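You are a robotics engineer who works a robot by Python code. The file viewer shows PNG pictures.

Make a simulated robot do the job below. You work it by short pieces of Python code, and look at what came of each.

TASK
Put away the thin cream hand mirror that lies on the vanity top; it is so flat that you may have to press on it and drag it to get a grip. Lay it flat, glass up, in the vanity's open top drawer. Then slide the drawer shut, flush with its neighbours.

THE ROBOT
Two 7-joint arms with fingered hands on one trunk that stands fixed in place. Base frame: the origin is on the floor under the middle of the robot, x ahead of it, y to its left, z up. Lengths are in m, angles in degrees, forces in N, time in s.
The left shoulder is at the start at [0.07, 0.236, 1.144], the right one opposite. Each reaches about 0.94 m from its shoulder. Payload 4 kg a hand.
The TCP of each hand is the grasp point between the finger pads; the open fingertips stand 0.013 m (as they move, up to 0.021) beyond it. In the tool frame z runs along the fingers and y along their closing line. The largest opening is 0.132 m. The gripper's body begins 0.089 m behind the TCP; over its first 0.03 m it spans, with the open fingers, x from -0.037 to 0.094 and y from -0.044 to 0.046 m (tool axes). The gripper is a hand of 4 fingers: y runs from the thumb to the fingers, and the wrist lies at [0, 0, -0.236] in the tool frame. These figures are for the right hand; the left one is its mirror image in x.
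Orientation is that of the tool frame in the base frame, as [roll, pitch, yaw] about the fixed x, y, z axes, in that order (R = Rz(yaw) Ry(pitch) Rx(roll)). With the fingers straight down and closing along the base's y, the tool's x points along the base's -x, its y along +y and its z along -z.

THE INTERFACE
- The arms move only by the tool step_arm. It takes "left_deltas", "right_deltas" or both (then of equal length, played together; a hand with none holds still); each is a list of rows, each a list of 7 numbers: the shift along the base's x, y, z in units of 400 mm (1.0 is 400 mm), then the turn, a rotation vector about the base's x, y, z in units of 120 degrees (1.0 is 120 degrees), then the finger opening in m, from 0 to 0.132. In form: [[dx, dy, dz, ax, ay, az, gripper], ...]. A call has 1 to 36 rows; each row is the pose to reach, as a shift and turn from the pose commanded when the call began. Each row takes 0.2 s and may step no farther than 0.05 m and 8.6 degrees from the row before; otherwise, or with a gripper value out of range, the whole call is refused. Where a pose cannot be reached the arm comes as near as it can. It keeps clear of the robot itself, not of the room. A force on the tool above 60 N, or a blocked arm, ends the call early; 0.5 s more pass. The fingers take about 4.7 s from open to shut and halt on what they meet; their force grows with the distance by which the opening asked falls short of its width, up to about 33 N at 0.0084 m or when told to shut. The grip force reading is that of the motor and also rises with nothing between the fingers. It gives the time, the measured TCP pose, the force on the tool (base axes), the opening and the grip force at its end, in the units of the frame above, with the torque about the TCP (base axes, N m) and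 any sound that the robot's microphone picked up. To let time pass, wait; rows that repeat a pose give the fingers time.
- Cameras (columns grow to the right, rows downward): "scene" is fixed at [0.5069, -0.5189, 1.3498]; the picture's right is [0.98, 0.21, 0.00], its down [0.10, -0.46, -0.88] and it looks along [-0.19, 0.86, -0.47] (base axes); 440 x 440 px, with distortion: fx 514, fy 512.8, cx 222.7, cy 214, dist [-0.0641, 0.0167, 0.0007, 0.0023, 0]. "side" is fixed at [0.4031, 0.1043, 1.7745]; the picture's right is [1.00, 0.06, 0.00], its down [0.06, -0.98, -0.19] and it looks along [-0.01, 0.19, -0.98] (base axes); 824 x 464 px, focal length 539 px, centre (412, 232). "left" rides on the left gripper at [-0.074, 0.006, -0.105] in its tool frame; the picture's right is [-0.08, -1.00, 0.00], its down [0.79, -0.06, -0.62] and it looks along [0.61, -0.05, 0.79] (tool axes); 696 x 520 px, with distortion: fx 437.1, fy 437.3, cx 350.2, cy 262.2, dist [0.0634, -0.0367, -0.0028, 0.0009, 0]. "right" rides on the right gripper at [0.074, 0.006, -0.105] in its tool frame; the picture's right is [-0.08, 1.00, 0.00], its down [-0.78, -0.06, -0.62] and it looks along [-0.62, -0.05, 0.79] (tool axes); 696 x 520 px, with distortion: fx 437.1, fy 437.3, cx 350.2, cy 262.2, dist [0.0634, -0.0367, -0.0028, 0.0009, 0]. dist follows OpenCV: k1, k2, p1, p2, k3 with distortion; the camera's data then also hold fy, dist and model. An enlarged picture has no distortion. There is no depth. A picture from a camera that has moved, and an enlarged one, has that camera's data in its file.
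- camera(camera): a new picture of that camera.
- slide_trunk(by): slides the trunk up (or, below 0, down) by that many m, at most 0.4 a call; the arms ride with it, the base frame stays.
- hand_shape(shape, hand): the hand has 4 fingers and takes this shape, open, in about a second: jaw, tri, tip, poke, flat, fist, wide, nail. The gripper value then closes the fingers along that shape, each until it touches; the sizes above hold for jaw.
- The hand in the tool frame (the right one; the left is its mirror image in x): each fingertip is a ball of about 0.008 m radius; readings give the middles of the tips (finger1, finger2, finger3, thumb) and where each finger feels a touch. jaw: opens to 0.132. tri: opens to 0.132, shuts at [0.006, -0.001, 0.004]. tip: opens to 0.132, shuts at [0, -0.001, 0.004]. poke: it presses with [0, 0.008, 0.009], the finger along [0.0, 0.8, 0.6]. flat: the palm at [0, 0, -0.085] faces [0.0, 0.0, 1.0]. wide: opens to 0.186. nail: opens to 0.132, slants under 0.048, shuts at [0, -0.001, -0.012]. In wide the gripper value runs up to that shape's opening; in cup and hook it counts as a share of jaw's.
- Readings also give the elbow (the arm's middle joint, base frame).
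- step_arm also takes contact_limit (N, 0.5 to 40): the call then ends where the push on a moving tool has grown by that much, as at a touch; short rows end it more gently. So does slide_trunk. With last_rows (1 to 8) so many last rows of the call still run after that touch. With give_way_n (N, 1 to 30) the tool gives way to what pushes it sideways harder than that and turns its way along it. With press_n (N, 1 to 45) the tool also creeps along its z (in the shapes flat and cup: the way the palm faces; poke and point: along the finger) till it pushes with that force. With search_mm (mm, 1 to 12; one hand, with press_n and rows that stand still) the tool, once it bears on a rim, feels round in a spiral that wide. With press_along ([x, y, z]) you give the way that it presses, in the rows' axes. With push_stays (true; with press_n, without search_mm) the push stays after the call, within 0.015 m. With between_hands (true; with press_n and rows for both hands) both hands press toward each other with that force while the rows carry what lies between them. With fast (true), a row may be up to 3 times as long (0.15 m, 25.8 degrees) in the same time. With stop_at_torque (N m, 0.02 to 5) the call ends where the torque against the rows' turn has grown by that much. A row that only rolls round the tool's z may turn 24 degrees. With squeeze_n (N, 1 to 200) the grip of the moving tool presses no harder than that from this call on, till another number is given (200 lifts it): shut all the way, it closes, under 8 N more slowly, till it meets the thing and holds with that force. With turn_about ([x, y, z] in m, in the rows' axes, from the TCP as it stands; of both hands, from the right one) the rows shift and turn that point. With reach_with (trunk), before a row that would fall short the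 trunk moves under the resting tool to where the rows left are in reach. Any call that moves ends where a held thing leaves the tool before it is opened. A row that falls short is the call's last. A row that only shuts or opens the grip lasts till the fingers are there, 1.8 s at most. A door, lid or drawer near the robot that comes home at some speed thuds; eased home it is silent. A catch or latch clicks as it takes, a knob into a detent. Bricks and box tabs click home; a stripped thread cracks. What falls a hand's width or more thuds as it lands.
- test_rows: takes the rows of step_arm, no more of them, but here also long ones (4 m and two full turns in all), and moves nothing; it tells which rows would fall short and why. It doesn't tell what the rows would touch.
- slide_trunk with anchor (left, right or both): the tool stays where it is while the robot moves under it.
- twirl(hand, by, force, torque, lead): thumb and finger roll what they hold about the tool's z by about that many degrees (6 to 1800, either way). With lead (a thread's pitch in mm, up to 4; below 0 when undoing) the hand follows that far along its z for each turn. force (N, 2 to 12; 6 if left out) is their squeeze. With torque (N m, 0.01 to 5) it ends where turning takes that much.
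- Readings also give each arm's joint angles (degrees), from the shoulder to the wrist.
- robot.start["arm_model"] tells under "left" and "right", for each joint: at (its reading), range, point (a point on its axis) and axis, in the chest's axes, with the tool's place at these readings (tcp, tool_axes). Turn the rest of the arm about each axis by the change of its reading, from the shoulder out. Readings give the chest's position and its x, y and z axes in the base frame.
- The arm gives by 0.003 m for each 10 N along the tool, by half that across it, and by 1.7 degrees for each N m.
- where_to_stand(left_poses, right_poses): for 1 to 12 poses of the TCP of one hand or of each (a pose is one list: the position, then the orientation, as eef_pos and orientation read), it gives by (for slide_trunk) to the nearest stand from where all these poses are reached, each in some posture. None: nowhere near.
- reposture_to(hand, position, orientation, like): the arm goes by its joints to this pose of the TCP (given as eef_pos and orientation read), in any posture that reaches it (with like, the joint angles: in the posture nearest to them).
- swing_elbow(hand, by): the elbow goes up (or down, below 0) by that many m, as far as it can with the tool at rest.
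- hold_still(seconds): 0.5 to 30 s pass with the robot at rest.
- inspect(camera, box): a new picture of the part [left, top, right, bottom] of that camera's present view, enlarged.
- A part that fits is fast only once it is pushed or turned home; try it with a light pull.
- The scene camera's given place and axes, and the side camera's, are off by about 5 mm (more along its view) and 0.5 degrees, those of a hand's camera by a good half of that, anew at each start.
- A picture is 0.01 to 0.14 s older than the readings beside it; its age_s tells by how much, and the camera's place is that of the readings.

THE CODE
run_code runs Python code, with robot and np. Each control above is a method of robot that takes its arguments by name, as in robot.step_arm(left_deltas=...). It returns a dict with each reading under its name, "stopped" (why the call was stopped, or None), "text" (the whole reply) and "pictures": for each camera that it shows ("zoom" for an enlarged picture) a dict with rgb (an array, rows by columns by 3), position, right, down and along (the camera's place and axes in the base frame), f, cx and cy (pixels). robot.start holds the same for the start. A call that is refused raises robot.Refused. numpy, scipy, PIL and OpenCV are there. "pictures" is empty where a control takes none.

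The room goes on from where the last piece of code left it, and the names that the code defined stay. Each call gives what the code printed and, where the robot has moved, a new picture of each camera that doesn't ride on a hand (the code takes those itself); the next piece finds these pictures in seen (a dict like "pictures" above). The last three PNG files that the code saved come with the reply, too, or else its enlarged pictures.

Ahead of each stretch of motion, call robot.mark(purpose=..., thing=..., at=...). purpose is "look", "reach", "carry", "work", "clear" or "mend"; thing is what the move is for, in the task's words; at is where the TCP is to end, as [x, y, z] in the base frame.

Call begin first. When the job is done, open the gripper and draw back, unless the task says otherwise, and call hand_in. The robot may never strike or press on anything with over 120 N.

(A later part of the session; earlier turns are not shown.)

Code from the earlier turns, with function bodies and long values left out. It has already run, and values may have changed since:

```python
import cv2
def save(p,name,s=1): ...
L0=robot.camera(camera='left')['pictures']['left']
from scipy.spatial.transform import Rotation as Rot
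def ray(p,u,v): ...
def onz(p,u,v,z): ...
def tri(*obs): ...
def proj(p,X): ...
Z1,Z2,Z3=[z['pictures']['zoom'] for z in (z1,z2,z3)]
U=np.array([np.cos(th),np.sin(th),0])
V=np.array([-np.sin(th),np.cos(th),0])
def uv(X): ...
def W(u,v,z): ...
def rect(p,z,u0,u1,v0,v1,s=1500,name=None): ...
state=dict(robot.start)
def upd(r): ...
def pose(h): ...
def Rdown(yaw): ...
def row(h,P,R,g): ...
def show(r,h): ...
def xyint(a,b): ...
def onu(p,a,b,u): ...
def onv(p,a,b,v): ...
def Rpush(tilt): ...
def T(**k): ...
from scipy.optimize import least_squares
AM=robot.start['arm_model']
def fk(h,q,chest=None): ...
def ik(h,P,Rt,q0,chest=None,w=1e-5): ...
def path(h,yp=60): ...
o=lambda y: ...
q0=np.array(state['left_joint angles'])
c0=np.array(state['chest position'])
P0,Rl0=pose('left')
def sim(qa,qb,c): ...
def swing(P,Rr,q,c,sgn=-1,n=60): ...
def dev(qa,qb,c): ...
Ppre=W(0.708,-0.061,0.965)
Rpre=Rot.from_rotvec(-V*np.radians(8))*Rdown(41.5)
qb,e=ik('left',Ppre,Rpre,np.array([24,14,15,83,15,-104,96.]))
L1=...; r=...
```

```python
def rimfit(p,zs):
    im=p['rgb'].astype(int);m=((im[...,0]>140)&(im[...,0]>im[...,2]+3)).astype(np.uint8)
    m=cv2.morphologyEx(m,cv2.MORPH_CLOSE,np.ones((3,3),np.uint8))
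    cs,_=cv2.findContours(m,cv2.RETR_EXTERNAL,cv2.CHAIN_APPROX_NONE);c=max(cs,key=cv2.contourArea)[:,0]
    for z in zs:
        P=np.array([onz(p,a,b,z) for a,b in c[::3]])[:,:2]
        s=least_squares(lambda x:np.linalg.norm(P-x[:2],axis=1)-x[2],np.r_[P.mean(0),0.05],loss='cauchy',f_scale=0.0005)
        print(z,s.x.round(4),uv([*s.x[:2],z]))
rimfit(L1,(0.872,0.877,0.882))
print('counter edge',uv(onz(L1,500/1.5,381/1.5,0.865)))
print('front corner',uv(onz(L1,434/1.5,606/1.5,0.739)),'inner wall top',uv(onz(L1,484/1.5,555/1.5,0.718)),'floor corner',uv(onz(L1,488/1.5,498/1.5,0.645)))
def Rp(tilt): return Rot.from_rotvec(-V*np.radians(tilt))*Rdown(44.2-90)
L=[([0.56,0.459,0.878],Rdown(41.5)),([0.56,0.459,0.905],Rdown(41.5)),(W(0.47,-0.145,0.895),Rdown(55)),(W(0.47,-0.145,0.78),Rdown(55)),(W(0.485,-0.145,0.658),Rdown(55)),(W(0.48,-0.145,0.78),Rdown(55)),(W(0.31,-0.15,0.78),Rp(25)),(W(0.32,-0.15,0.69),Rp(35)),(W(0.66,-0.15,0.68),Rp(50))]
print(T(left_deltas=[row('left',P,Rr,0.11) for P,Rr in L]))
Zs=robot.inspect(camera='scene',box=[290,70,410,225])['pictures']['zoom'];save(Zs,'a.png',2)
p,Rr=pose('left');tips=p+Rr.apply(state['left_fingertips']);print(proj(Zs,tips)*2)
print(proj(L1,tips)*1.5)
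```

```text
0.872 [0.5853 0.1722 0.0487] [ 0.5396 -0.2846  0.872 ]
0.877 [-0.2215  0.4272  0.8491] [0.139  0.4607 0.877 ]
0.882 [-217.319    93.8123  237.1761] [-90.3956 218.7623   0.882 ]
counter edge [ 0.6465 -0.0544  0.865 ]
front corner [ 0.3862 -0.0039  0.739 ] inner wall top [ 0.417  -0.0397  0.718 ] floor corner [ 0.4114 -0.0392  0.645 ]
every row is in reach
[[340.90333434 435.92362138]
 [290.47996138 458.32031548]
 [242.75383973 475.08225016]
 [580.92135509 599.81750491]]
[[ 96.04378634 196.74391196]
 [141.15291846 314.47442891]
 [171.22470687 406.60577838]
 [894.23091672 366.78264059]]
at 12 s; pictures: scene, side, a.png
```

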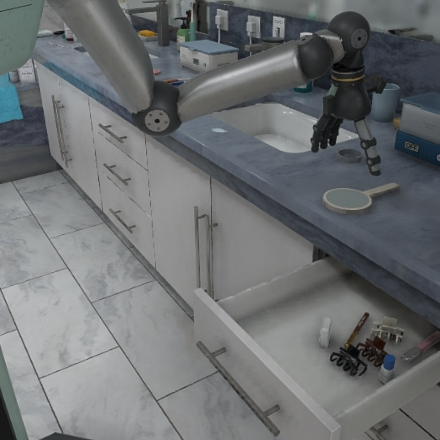

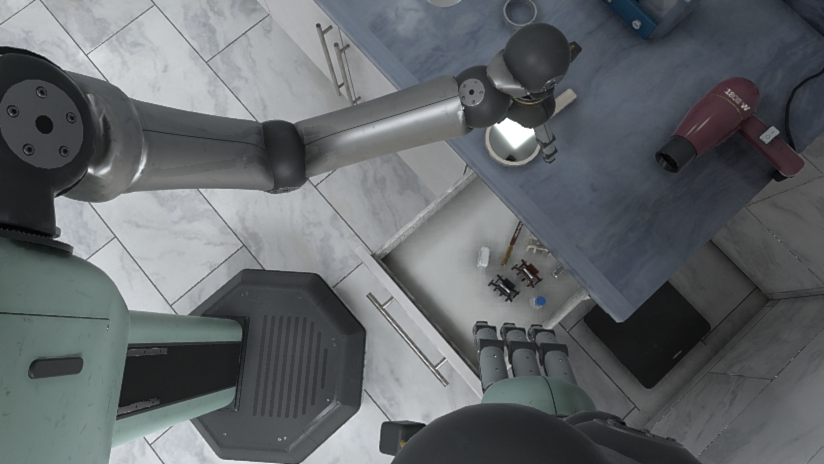

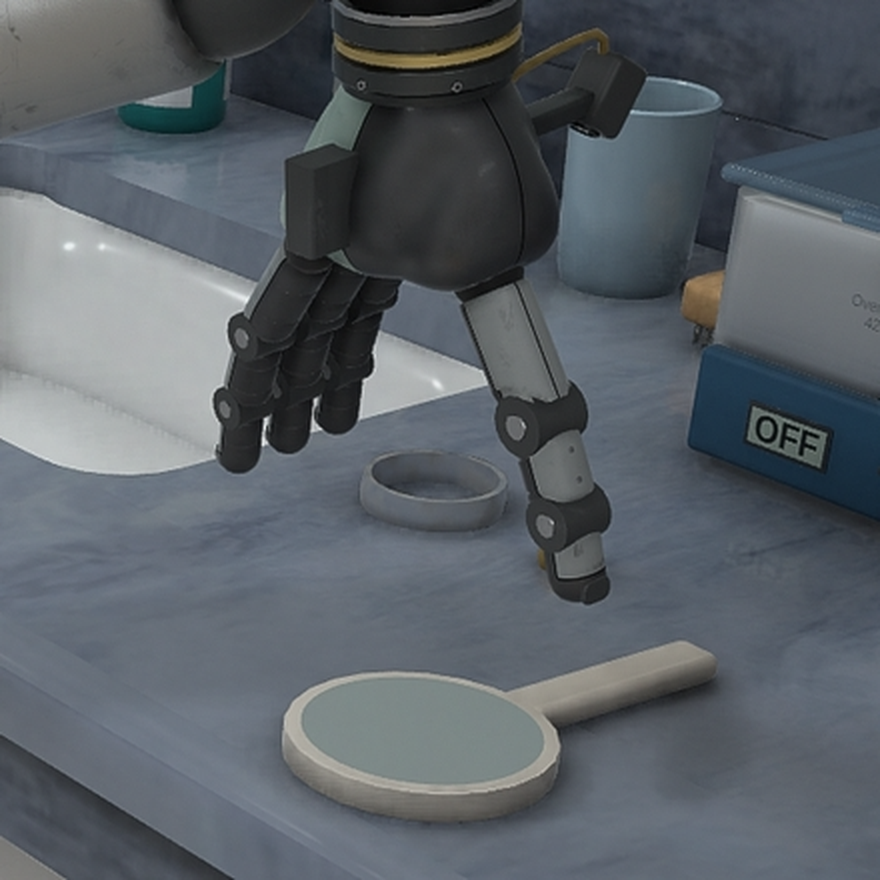

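```python
def rimfit(p,zs,box):
    im=p['rgb'].astype(int);m=((im[...,0]>140)&(im[...,0]>im[...,2]+3)).astype(np.uint8)
    mm=np.zeros_like(m);mm[box[1]:box[3],box[0]:box[2]]=1;m*=mm
    m=cv2.morphologyEx(m,cv2.MORPH_CLOSE,np.ones((3,3),np.uint8))
    cs,_=cv2.findContours(m,cv2.RETR_EXTERNAL,cv2.CHAIN_APPROX_NONE);c=max(cs,key=cv2.contourArea)[:,0]
    for z in zs:
        P=np.array([onz(p,a,b,z) for a,b in c[::3]])[:,:2]
        s=least_squares(lambda x:np.linalg.norm(P-x[:2],axis=1)-x[2],np.r_[P.mean(0),0.05],loss='cauchy',f_scale=0.0005)
        print(z,s.x.round(4),uv([*s.x[:2],z]))
rimfit(L1,(0.868,0.872,0.877,0.882),[230,0,470,222])
for z in (0.868,0.872,0.877): print(z,'side',onz(Z1,329.5,264.5,z).round(4),np.linalg.norm(onz(Z1,222,264,z)-onz(Z1,438,264,z))/2)
Zd=robot.inspect(camera='side',box=[470,80,600,180])['pictures']['zoom'];print(proj(Zd,tips))
```

```text
0.868 [0.5551 0.4581 0.0461] [ 0.7174 -0.0586  0.868 ]
0.872 [0.5573 0.4569 0.0432] [ 0.7181 -0.061   0.872 ]
0.877 [0.5586 0.4582 0.0462] [ 0.7199 -0.061   0.877 ]
0.882 [0.5594 0.459  0.045 ] [ 0.7211 -0.0609  0.882 ]
0.868 side [0.562  0.4622 0.868 ] 0.04956138302665807
0.872 side [0.5613 0.4606 0.872 ] 0.049342689665260814
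0.877 side [0.5605 0.4586 0.877 ] 0.04906932296351419
[[245.52284597   2.33184438]
 [192.06715598  46.83102483]
 [142.57559025  86.94362173]
 [472.55531946 368.88810703]]
at 12 s; pictures: 071_zoom.png
```

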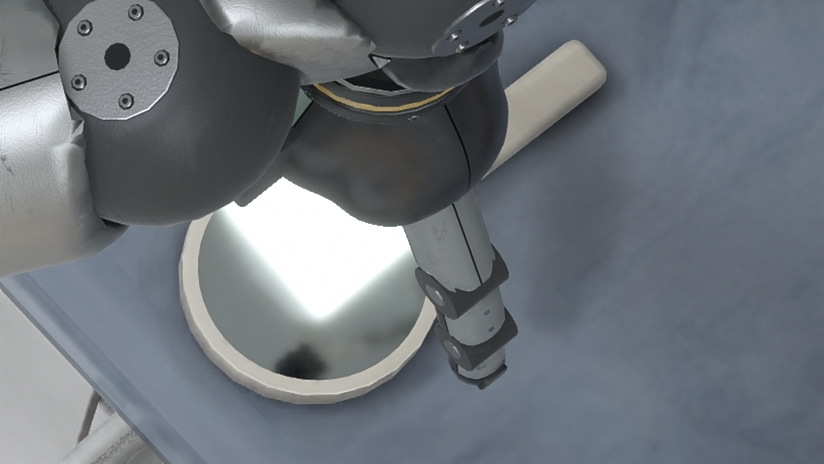

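```python
pts=np.array([(365,172),(381,96),(444,24),(603,25),(657,82),(681,166),(660,247),(601,310),(523,332),(440,309),(383,243)])/1.5
for z in (0.868,0.872,0.877):
    P=np.array([onz(L1,a,b,z) for a,b in pts])[:,:2]
    s=least_squares(lambda x:np.linalg.norm(P-x[:2],axis=1)-x[2],np.r_[P.mean(0),0.05]);print(z,s.x.round(4),np.abs(s.fun).max().round(4))
print(tri((L1,882/1.5,385/1.5),(Zs,578/2,580/2),(Zd,475,362)),tips[3])
```

```text
0.868 [0.557  0.4563 0.0493] 0.0004
0.872 [0.5576 0.457  0.0483] 0.0004
0.877 [0.5584 0.4578 0.0472] 0.0004
(array([0.5986, 0.3948, 0.9671]), [0.0022, 0.0008, 0.0018]) [0.6007072  0.39345808 0.96141586]
at 12 s; pictures: none, as the robot has not moved
```

```python
from scipy.spatial.transform import Slerp
def line(h,P,Rr,g,n,g0=None,ease=True):
    p0,r0=pose(h);sl=Slerp([0,1],Rot.concatenate([r0,Rr]));out=[]
    for i in range(1,n+1):
        s=i/n
        if ease: s=s*s*(3-2*s)
        out.append(row(h,p0+(np.array(P)-p0)*s,sl(s),g if g0 is None else g0+(g-g0)*s))
    return out
G=np.array([0.560,0.457,0.872]);Rg=Rdown(41.5)
robot.mark(purpose='reach',thing='hand mirror',at=G.tolist())
r=upd(robot.step_arm(left_deltas=line('left',[G[0],G[1],0.885],Rg,0.117,7)));show(r,'left')
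L2=robot.camera(camera='left')['pictures']['left'];save(L2,'l2.png',1.5)
if r['stopped'] is None and abs(r['left_force'][2])<2.5:
    r=upd(robot.step_arm(left_deltas=line('left',[G[0],G[1],0.865],Rg,0.117,12,ease=False),contact_limit=2.5));show(r,'left')
Zs=robot.inspect(camera='scene',box=[300,130,410,230])['pictures']['zoom'];save(Zs,'a.png',2)
L3=robot.camera(camera='left')['pictures']['left'];save(L3,'l3.png',1.5)
```

```text
stopped None t 13.4
  left_eef_pos [0.5604, 0.4569, 0.8835]
  left_orientation [179.8, -0.4, -138.3]
  left_force [-1.1, -0.3, 0.4]
  left_torque [-0.01, 0.01, 0.01]
  left_gripper_width 0.1152
  left_gripper_force 0.0
  left_shape jaw
  left_fingertips [[-0.0234, 0.0664, 0.005], [0.0001, 0.0651, 0.0044], [0.0238, 0.0663, 0.005], [-0.0004, -0.0664, 0.0039]]
  left_joint angles [23.7, 11.5, 17.1, 74.4, 16.4, -101.1, 95.2]
  left_elbow [0.2335, 0.3148, 1.0861]
  left joints allow a turn about the tool's z of [340.0, -130.0]
  chest position [0.0028, 0.0002, 1.3845]
stopped stopped in row 12 (left hand): the force on the tool changed by as much as was asked; the commanded pose now lies on the row's line, as far along as the tool got t 16.4
  left_eef_pos [0.56, 0.4574, 0.8667]
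  left_orientation [-180.0, 0.3, -138.3]
  left_force [0.0, 0.7, 0.2]
  left_torque [0.01, 0.01, -0.02]
  left_gripper_width 0.1157
  left_gripper_force 0.0
  left_shape jaw
  left_fingertips [[-0.0234, 0.0664, 0.005], [0.0001, 0.0651, 0.0044], [0.0238, 0.0663, 0.005], [-0.0006, -0.0676, 0.0043]]
  left_joint angles [23.3, 10.8, 17.9, 72.8, 16.5, -98.4, 94.7]
  left_elbow [0.2307, 0.3099, 1.0853]
  left joints allow a turn about the tool's z of [350.0, -130.0]
  chest position [0.0027, 0.0001, 1.3845]
at 16 s; pictures: scene, side, l2.png, a.png, l3.png
```

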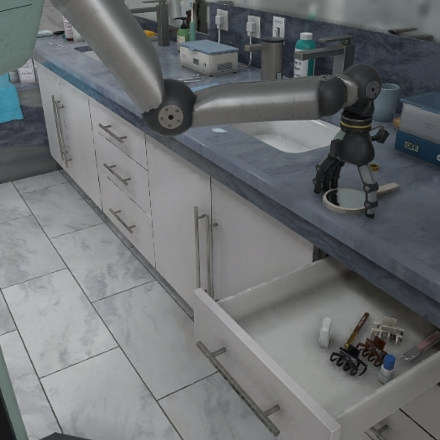

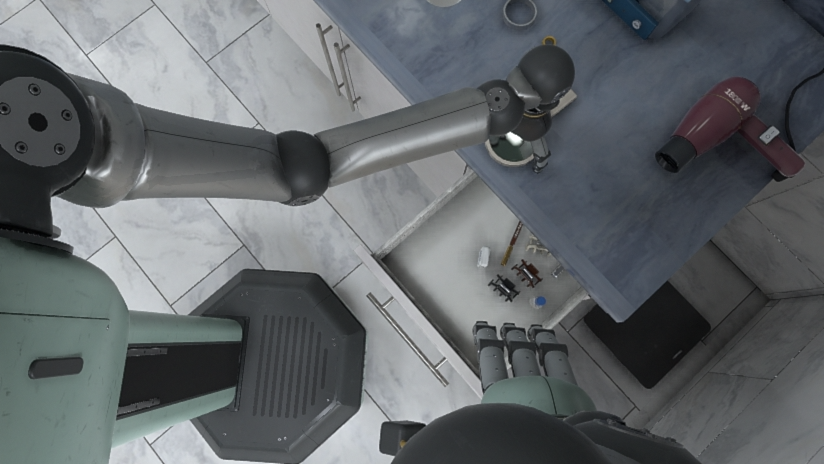

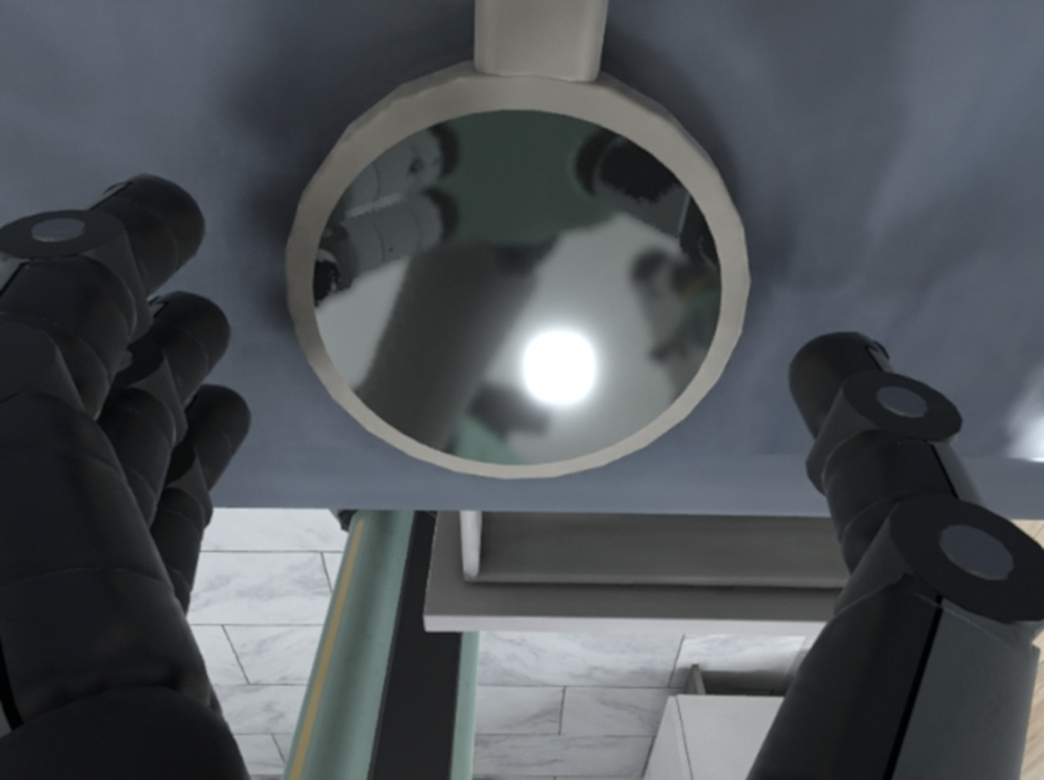

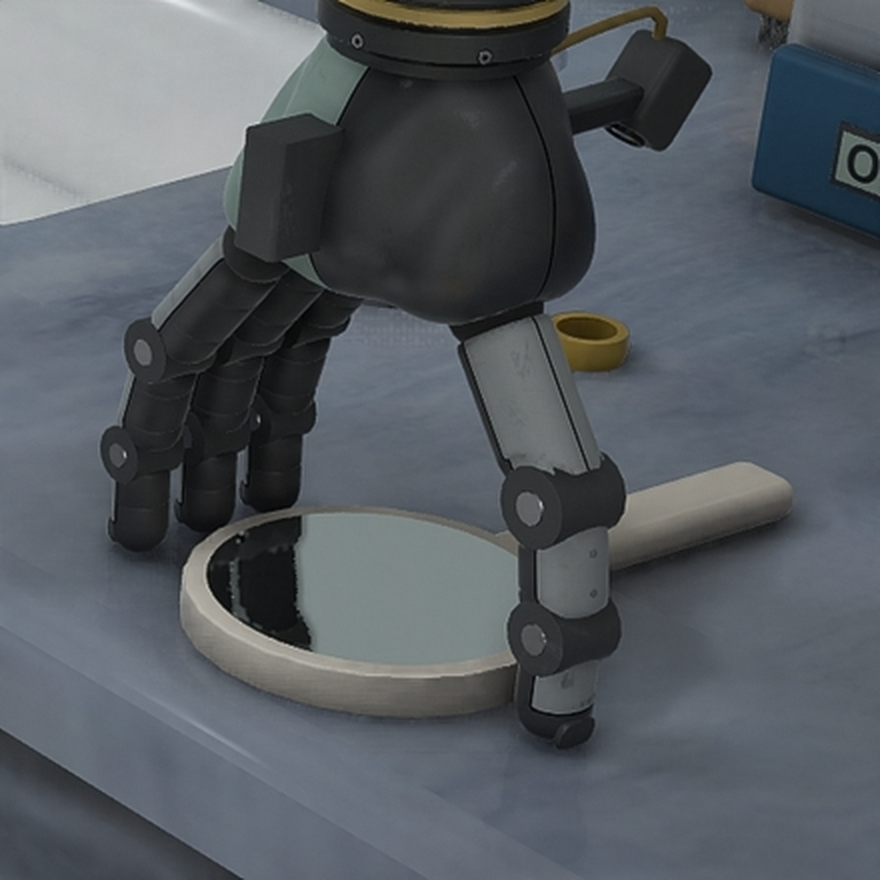

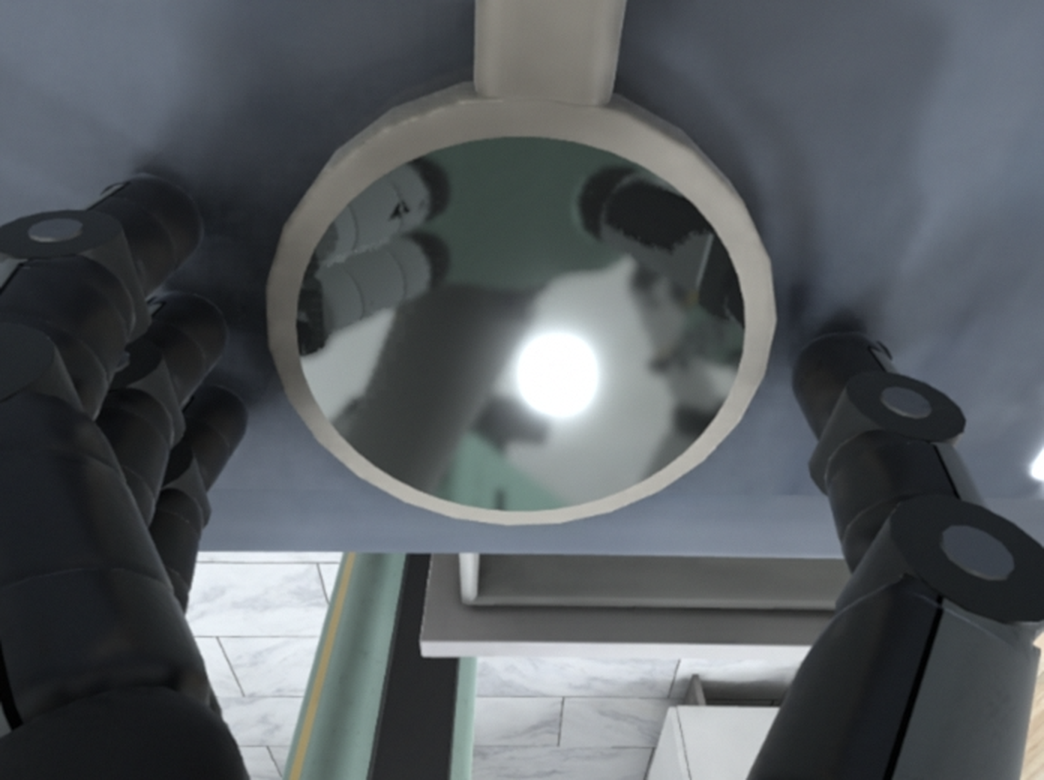

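```python
pts3=np.array([(267,303),(283,229),(335,160),(408,117),(668,132),(737,194),(770,262),(776,326),(756,396),(716,449),(660,492),(594,516),(524,524),(452,518),(386,493),(330,449),(288,390)])/1.5
for z in (0.862,0.865,0.868,0.871):
    o=[]
    for p,pp in ((L1,pts),(L3,pts3)):
        P=np.array([onz(p,a,b,z) for a,b in pp])[:,:2]
        s=least_squares(lambda x:np.linalg.norm(P-x[:2],axis=1)-x[2],np.r_[P.mean(0),0.05]);o.append(s.x.round(4))
    p,Rr=pose('left');print(z,o,Rr.inv().apply(np.r_[s.x[:2],z]-p).round(4))
```

```text
0.862 [array([0.556 , 0.4554, 0.0507]), array([0.556 , 0.4541, 0.0512])] [0.0052 0.0002 0.0047]
0.865 [array([0.5565, 0.4558, 0.05  ]), array([0.5575, 0.4556, 0.0498])] [0.0031 0.0003 0.0017]
0.868 [array([0.557 , 0.4563, 0.0493]), array([0.559 , 0.4571, 0.0484])] [ 0.001   0.0005 -0.0013]
0.871 [array([0.5575, 0.4568, 0.0486]), array([0.5604, 0.4586, 0.047 ])] [-0.0012  0.0006 -0.0043]
at 16 s; pictures: none, as the robot has not moved
```

```python
robot.mark(purpose='reach',thing='hand mirror',at=[0.559,0.456,0.8665])
d=(-0.0015*U+[0,0,-0.0003])/0.4
r=upd(robot.step_arm(left_deltas=[[*d,0,0,0,0.11],[*d,0,0,0,0.0]],squeeze_n=12));print(r['text'])
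Zs=robot.inspect(camera='scene',box=[300,130,410,230])['pictures']['zoom'];save(Zs,'a.png',2)
L4=robot.camera(camera='left')['pictures']['left'];save(L4,'l3.png',1.5)
```

```text
time: 18.8
left_eef_pos: [0.5589, 0.4558, 0.8691]
left_orientation: [179.6, 0.2, -138.4]
left_force: [-0.4, -0.1, 2.1]
left_torque: [0.09, 0.15, 0.0]
left_gripper_width: 0.0844
left_gripper_force: 11.9
left_shape: jaw
left_fingertips: [[-0.023, 0.0487, 0.0056], [0.0, 0.0528, 0.0051], [0.0225, 0.0458, 0.005], [0.0005, -0.0576, 0.003]]
left_touch: [[-0.0207, 0.0452, 0.0066], [-0.0008, 0.047, 0.006], [0.0209, 0.0434, 0.009], [-0.0005, -0.0509, 0.0037]]
left_joint angles: [23.0, 10.9, 17.5, 73.3, 16.6, -98.8, 94.9]
left_elbow: [0.229, 0.3096, 1.0846]
right_eef_pos: [0.4836, 0.0357, 1.321]
right_orientation: [-180.0, -0.1, -180.0]
right_force: [0.5, -0.1, 0.5]
right_torque: [-0.04, 0.01, 0.01]
right_gripper_width: 0.1317
right_gripper_force: 0.0
right_shape: jaw
right_fingertips: [[0.023, 0.0732, 0.006], [0.0004, 0.0736, 0.0046], [-0.0225, 0.0743, 0.0046], [0.0002, -0.0747, 0.003]]
right_joint angles: [132.7, 2.2, -104.0, 83.9, -83.7, 43.7, 78.7]
right_elbow: [0.3287, -0.2168, 1.614]
left joints allow a turn about the tool's z of: [350.0, -130.0]
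trunk travel left (down, up): [-0.863, 0.077]
chest position: [0.0026, 0.0, 1.3845]
chest axes: [[1.0, -0.0001, -0.0015], [0.0001, 1.0, -0.0005], [0.0015, 0.0005, 1.0]]
at 19 s; pictures: scene, side, a.png, l3.png
```

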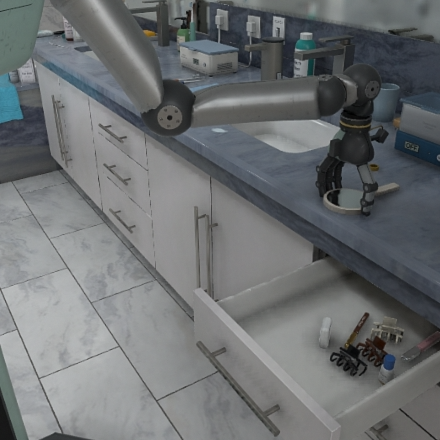

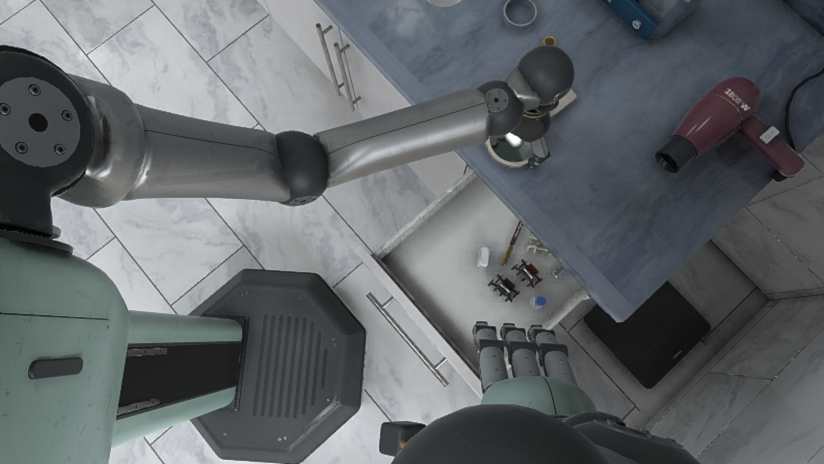

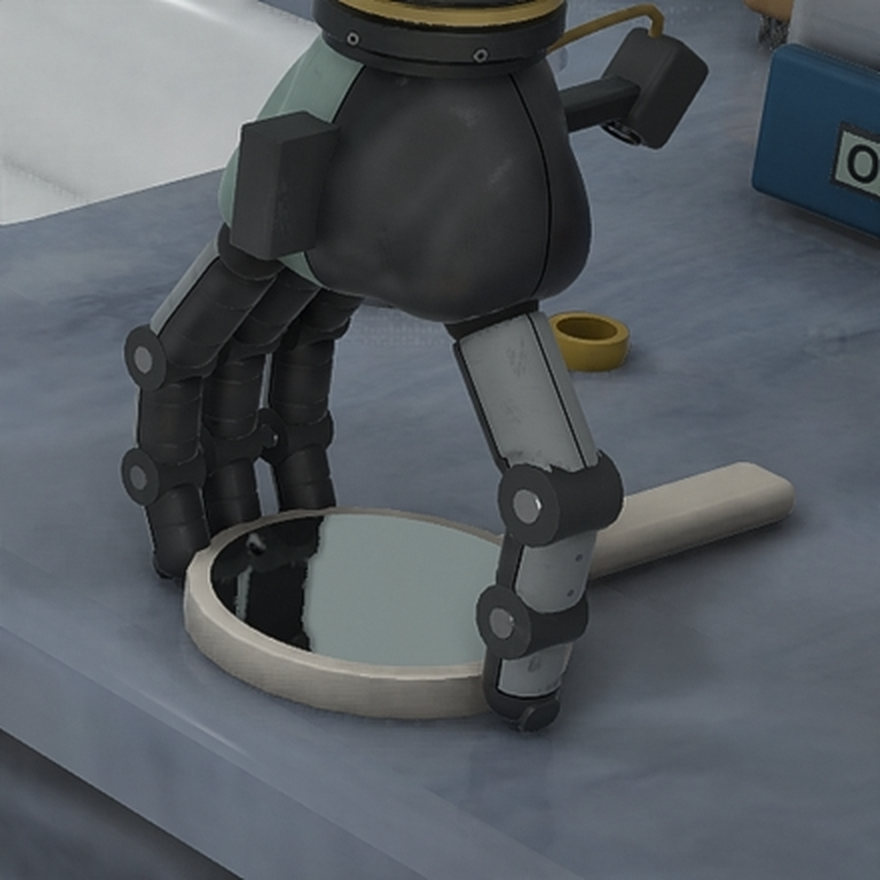

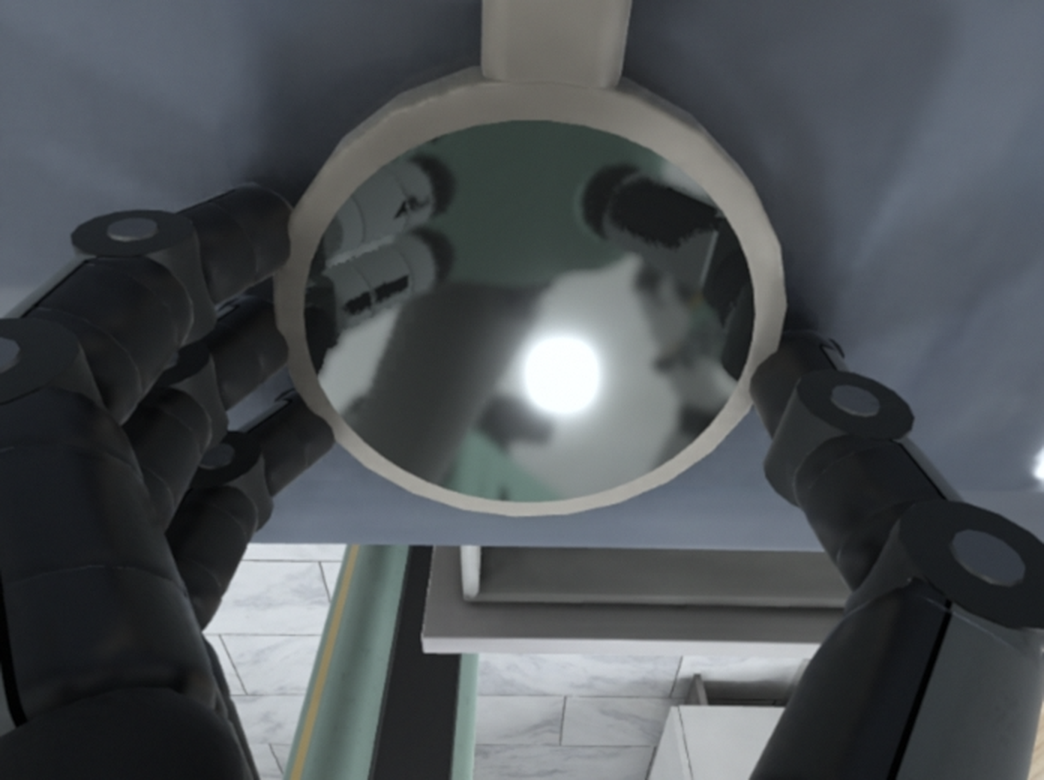

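```python
Pplace=W(0.485,-0.145,0.655)
robot.mark(purpose='carry',thing='hand mirror',at=Pplace.round(3).tolist())
rows=[[0,0,z/0.4,0,0,0,0.0] for z in (0.003,0.009,0.018,0.028,0.035)]
r=upd(robot.step_arm(left_deltas=rows));show(r,'left')
Zs=robot.inspect(camera='scene',box=[300,120,410,220])['pictures']['zoom'];save(Zs,'a.png',2)
L5=robot.camera(camera='left')['pictures']['left'];save(L5,'l3.png',1.5)
```

```text
stopped None t 20.1
  left_eef_pos [0.5573, 0.456, 0.9024]
  left_orientation [-179.9, 0.2, -138.3]
  left_force [-0.2, 0.4, -1.3]
  left_torque [-0.01, -0.01, -0.01]
  left_gripper_width 0.084
  left_gripper_force 11.8
  left_shape jaw
  left_fingertips [[-0.023, 0.0487, 0.0056], [0.0, 0.0528, 0.0051], [0.0225, 0.0458, 0.005], [0.0005, -0.0576, 0.003]]
  left_touch [[-0.0196, 0.0441, 0.0062], [-0.0011, 0.0483, 0.0061], [0.0192, 0.0402, 0.0061], [-0.001, -0.0505, 0.0042]]
  left_joint angles [23.3, 12.1, 16.4, 77.9, 17.3, -104.1, 95.1]
  left_elbow [0.231, 0.3188, 1.0853]
  left joints allow a turn about the tool's z of [340.0, -120.0]
  chest position [0.0028, 0.0003, 1.3845]
at 20 s; pictures: scene, side, a.png, l3.png
```

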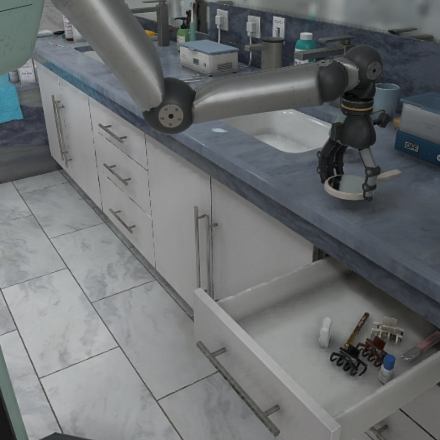

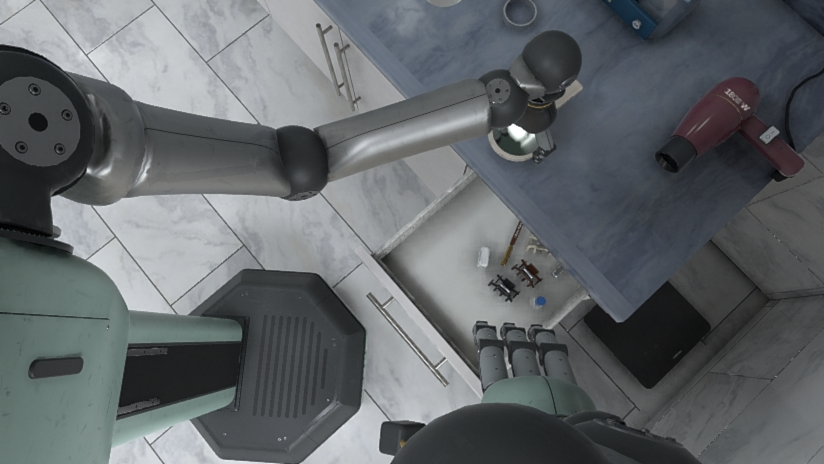

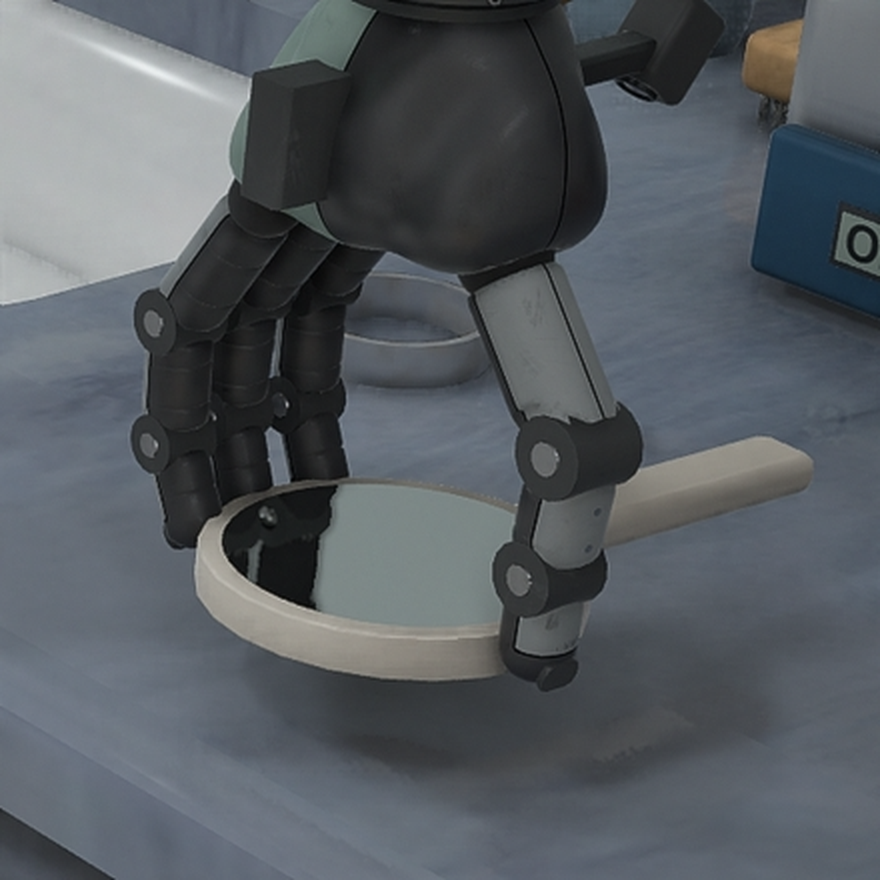

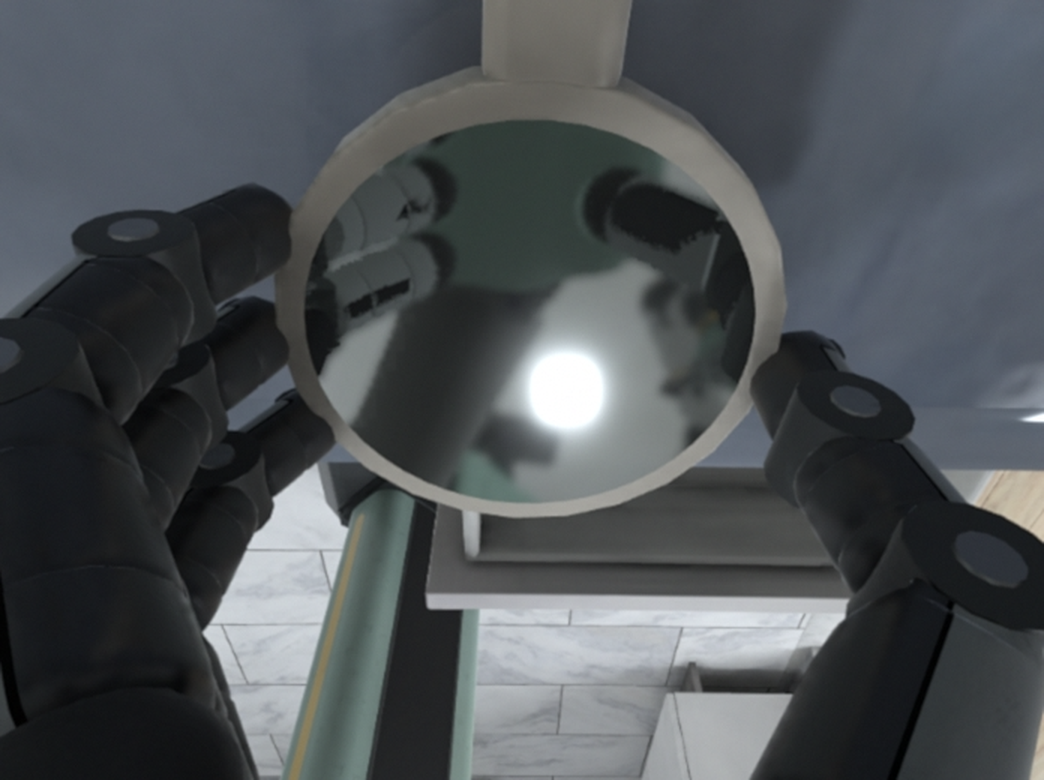

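```python
print('front corner by hand cams',[uv(x) if i==0 else x for i,x in enumerate(tri((L0,833/1.5,219/1.5),(L1,434/1.5,606/1.5),(L3,421/1.5,655/1.5),(L5,427/1.5,607/1.5)))])
print('counter edge',uv(onz(L1,500/1.5,381/1.5,0.854)))
from scipy.interpolate import PchipInterpolator
from scipy.ndimage import gaussian_filter1d
def curve(h,wps,n,g0,smooth=0.02,ramp=0.25,rotw=0.003):
    # wps: (P,R,g); rounded polyline with soft start and end
    p0,r0=pose(h);Ps=np.array([p0]+[w[0] for w in wps]);Rs=Rot.concatenate([r0]+[w[1] for w in wps]);gs=[g0]+[w[2] for w in wps]
    ds=np.hypot(np.linalg.norm(np.diff(Ps,axis=0),axis=1),rotw*np.degrees((Rs[1:]*Rs[:-1].inv()).magnitude()))
    S=np.r_[0,np.cumsum(ds)];s=np.linspace(0,S[-1],600)
    X=np.c_[np.array([np.interp(s,S,Ps[:,k]) for k in range(3)]).T,(Slerp(S,Rs)(s)*r0.inv()).as_rotvec(),np.interp(s,S,gs)]
    E=np.r_[2*X[0]-X[:0:-1],X,2*X[-1]-X[-2::-1]]
    X=gaussian_filter1d(E,smooth/(s[1]-s[0]),axis=0)[599:1199]
    t=(np.arange(n)+.5)/n;vel=np.minimum(1,np.minimum(t,1-t)/ramp);f=np.cumsum(vel)/vel.sum()
    out=[];pp=[]
    for a in f:
        x=X[min(599,int(round(a*599)))];pp.append(x[:3])
        out.append(row(h,x[:3],Rot.from_rotvec(x[3:6])*r0,np.clip(x[6],0,0.132)))
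    return out,np.array(pp)
rows,pp=curve('left',[(W(0.47,-0.135,0.90),Rdown(56),0),(W(0.468,-0.15,0.80),Rdown(60),0),(W(0.485,-0.15,0.75),Rdown(60),0),(W(0.485,-0.15,0.672),Rdown(60),0)],22,0)
print(np.array([uv(p) for p in pp]).round(3).tolist())
t=T(left_deltas=rows);print(t)
if 'every row' in t:
    r=upd(robot.step_arm(left_deltas=rows));show(r,'left')
    Zs=robot.inspect(camera='scene',box=[200,220,380,400])['pictures']['zoom'];save(Zs,'a.png',2)
    L6=robot.camera(camera='left')['pictures']['left'];save(L6,'l3.png',1.5)
```

```text
front corner by hand cams [array([ 0.3844, -0.0036,  0.7351]), [0.0012, 0.0017, 0.0016, 0.0009]]
counter edge [ 0.6404 -0.0541  0.854 ]
[[0.715, -0.062, 0.902], [0.707, -0.065, 0.902], [0.694, -0.069, 0.902], [0.676, -0.074, 0.902], [0.653, -0.081, 0.902], [0.625, -0.089, 0.902], [0.596, -0.098, 0.901], [0.568, -0.106, 0.901], [0.54, -0.114, 0.901], [0.512, -0.122, 0.9], [0.486, -0.131, 0.897], [0.472, -0.137, 0.882], [0.469, -0.142, 0.855], [0.469, -0.146, 0.826], [0.471, -0.149, 0.798], [0.478, -0.15, 0.768], [0.484, -0.15, 0.74], [0.485, -0.15, 0.716], [0.485, -0.15, 0.697], [0.485, -0.15, 0.683], [0.485, -0.15, 0.674], [0.485, -0.15, 0.672]]
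every row is in reach
stopped None t 24.9
  left_eef_pos [0.4531, 0.2305, 0.6734]
  left_orientation [-179.9, 0.0, -120.2]
  left_force [-1.0, -0.9, -1.1]
  left_torque [0.0, 0.03, 0.02]
  left_gripper_width 0.084
  left_gripper_force 12.2
  left_shape jaw
  left_fingertips [[-0.023, 0.0487, 0.0056], [0.0, 0.0528, 0.0051], [0.0225, 0.0458, 0.005], [0.0005, -0.0576, 0.003]]
  left_touch [[-0.0197, 0.0444, 0.007], [-0.0003, 0.0472, 0.0059], [0.0204, 0.0402, 0.0057], [-0.0005, -0.0514, 0.0049]]
  left_joint angles [3.6, -6.4, 3.5, 70.4, 21.8, -72.3, 125.9]
  left_elbow [0.1244, 0.1992, 1.0397]
  left joints allow a turn about the tool's z of [360.0, -20.0]
  chest position [0.0025, -0.0002, 1.3848]
at 25 s; pictures: scene, side, a.png, l3.png
```

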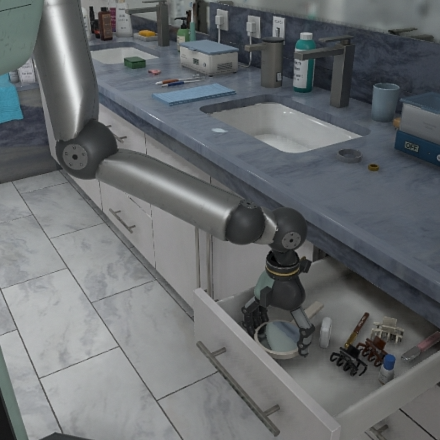

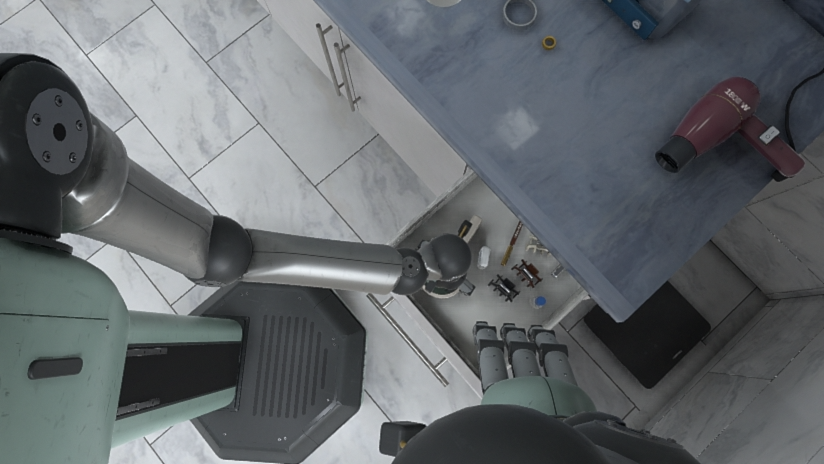

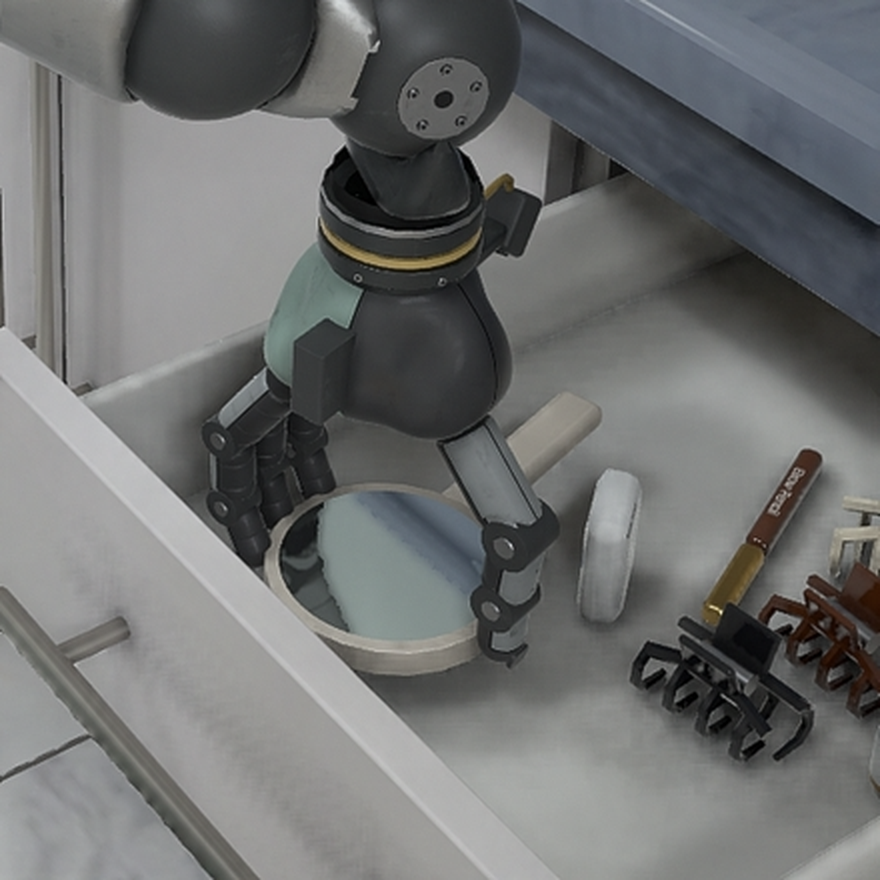

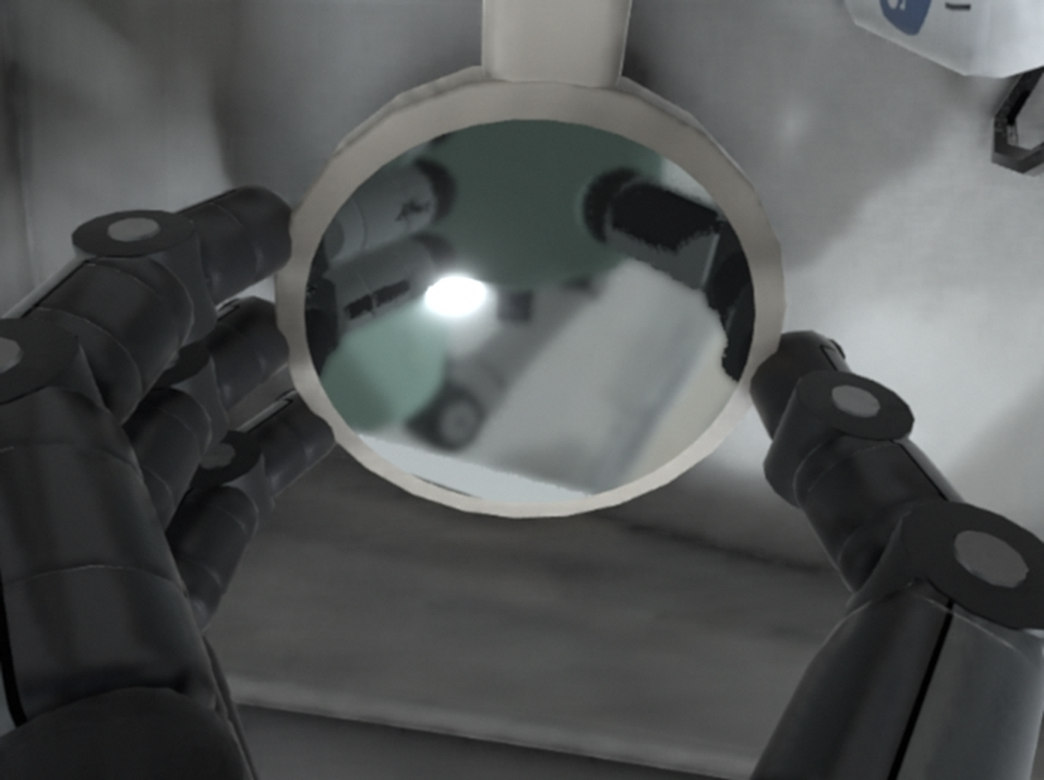

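```python
zs=np.cumsum([0.004,0.004,0.003]+[0.002]*14)
r=upd(robot.step_arm(left_deltas=[[0,0,-z/0.4,0,0,0,0.0] for z in zs],contact_limit=3));show(r,'left')
Zs=robot.inspect(camera='scene',box=[230,270,350,380])['pictures']['zoom'];save(Zs,'a.png',2)
L7=robot.camera(camera='left')['pictures']['left'];save(L7,'l3.png',1.5)
```

```text
stopped stopped in row 11 (left hand): the force on the tool changed by as much as was asked; the commanded pose now lies on the row's line, as far along as the tool got t 27.7
  left_eef_pos [0.453, 0.2302, 0.6493]
  left_orientation [-179.9, 0.1, -120.2]
  left_force [0.2, -0.3, -1.1]
  left_torque [-0.03, 0.02, 0.03]
  left_gripper_width 0.084
  left_gripper_force 12.3
  left_shape jaw
  left_fingertips [[-0.023, 0.0487, 0.0056], [0.0, 0.0528, 0.0051], [0.0225, 0.0458, 0.005], [0.0005, -0.0576, 0.003]]
  left_touch [[-0.0204, 0.0438, 0.0057], [-0.0014, 0.0474, 0.0056], [0.0198, 0.0415, 0.006], [-0.001, -0.0512, 0.0031]]
  left_joint angles [5.4, -7.1, 5.8, 64.4, 20.3, -67.7, 125.8]
  left_elbow [0.1329, 0.196, 1.0452]
  left joints allow a turn about the tool's z of [360.0, -10.0]
  chest position [0.0025, -0.0003, 1.3847]
at 28 s; pictures: scene, side, a.png, l3.png
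```

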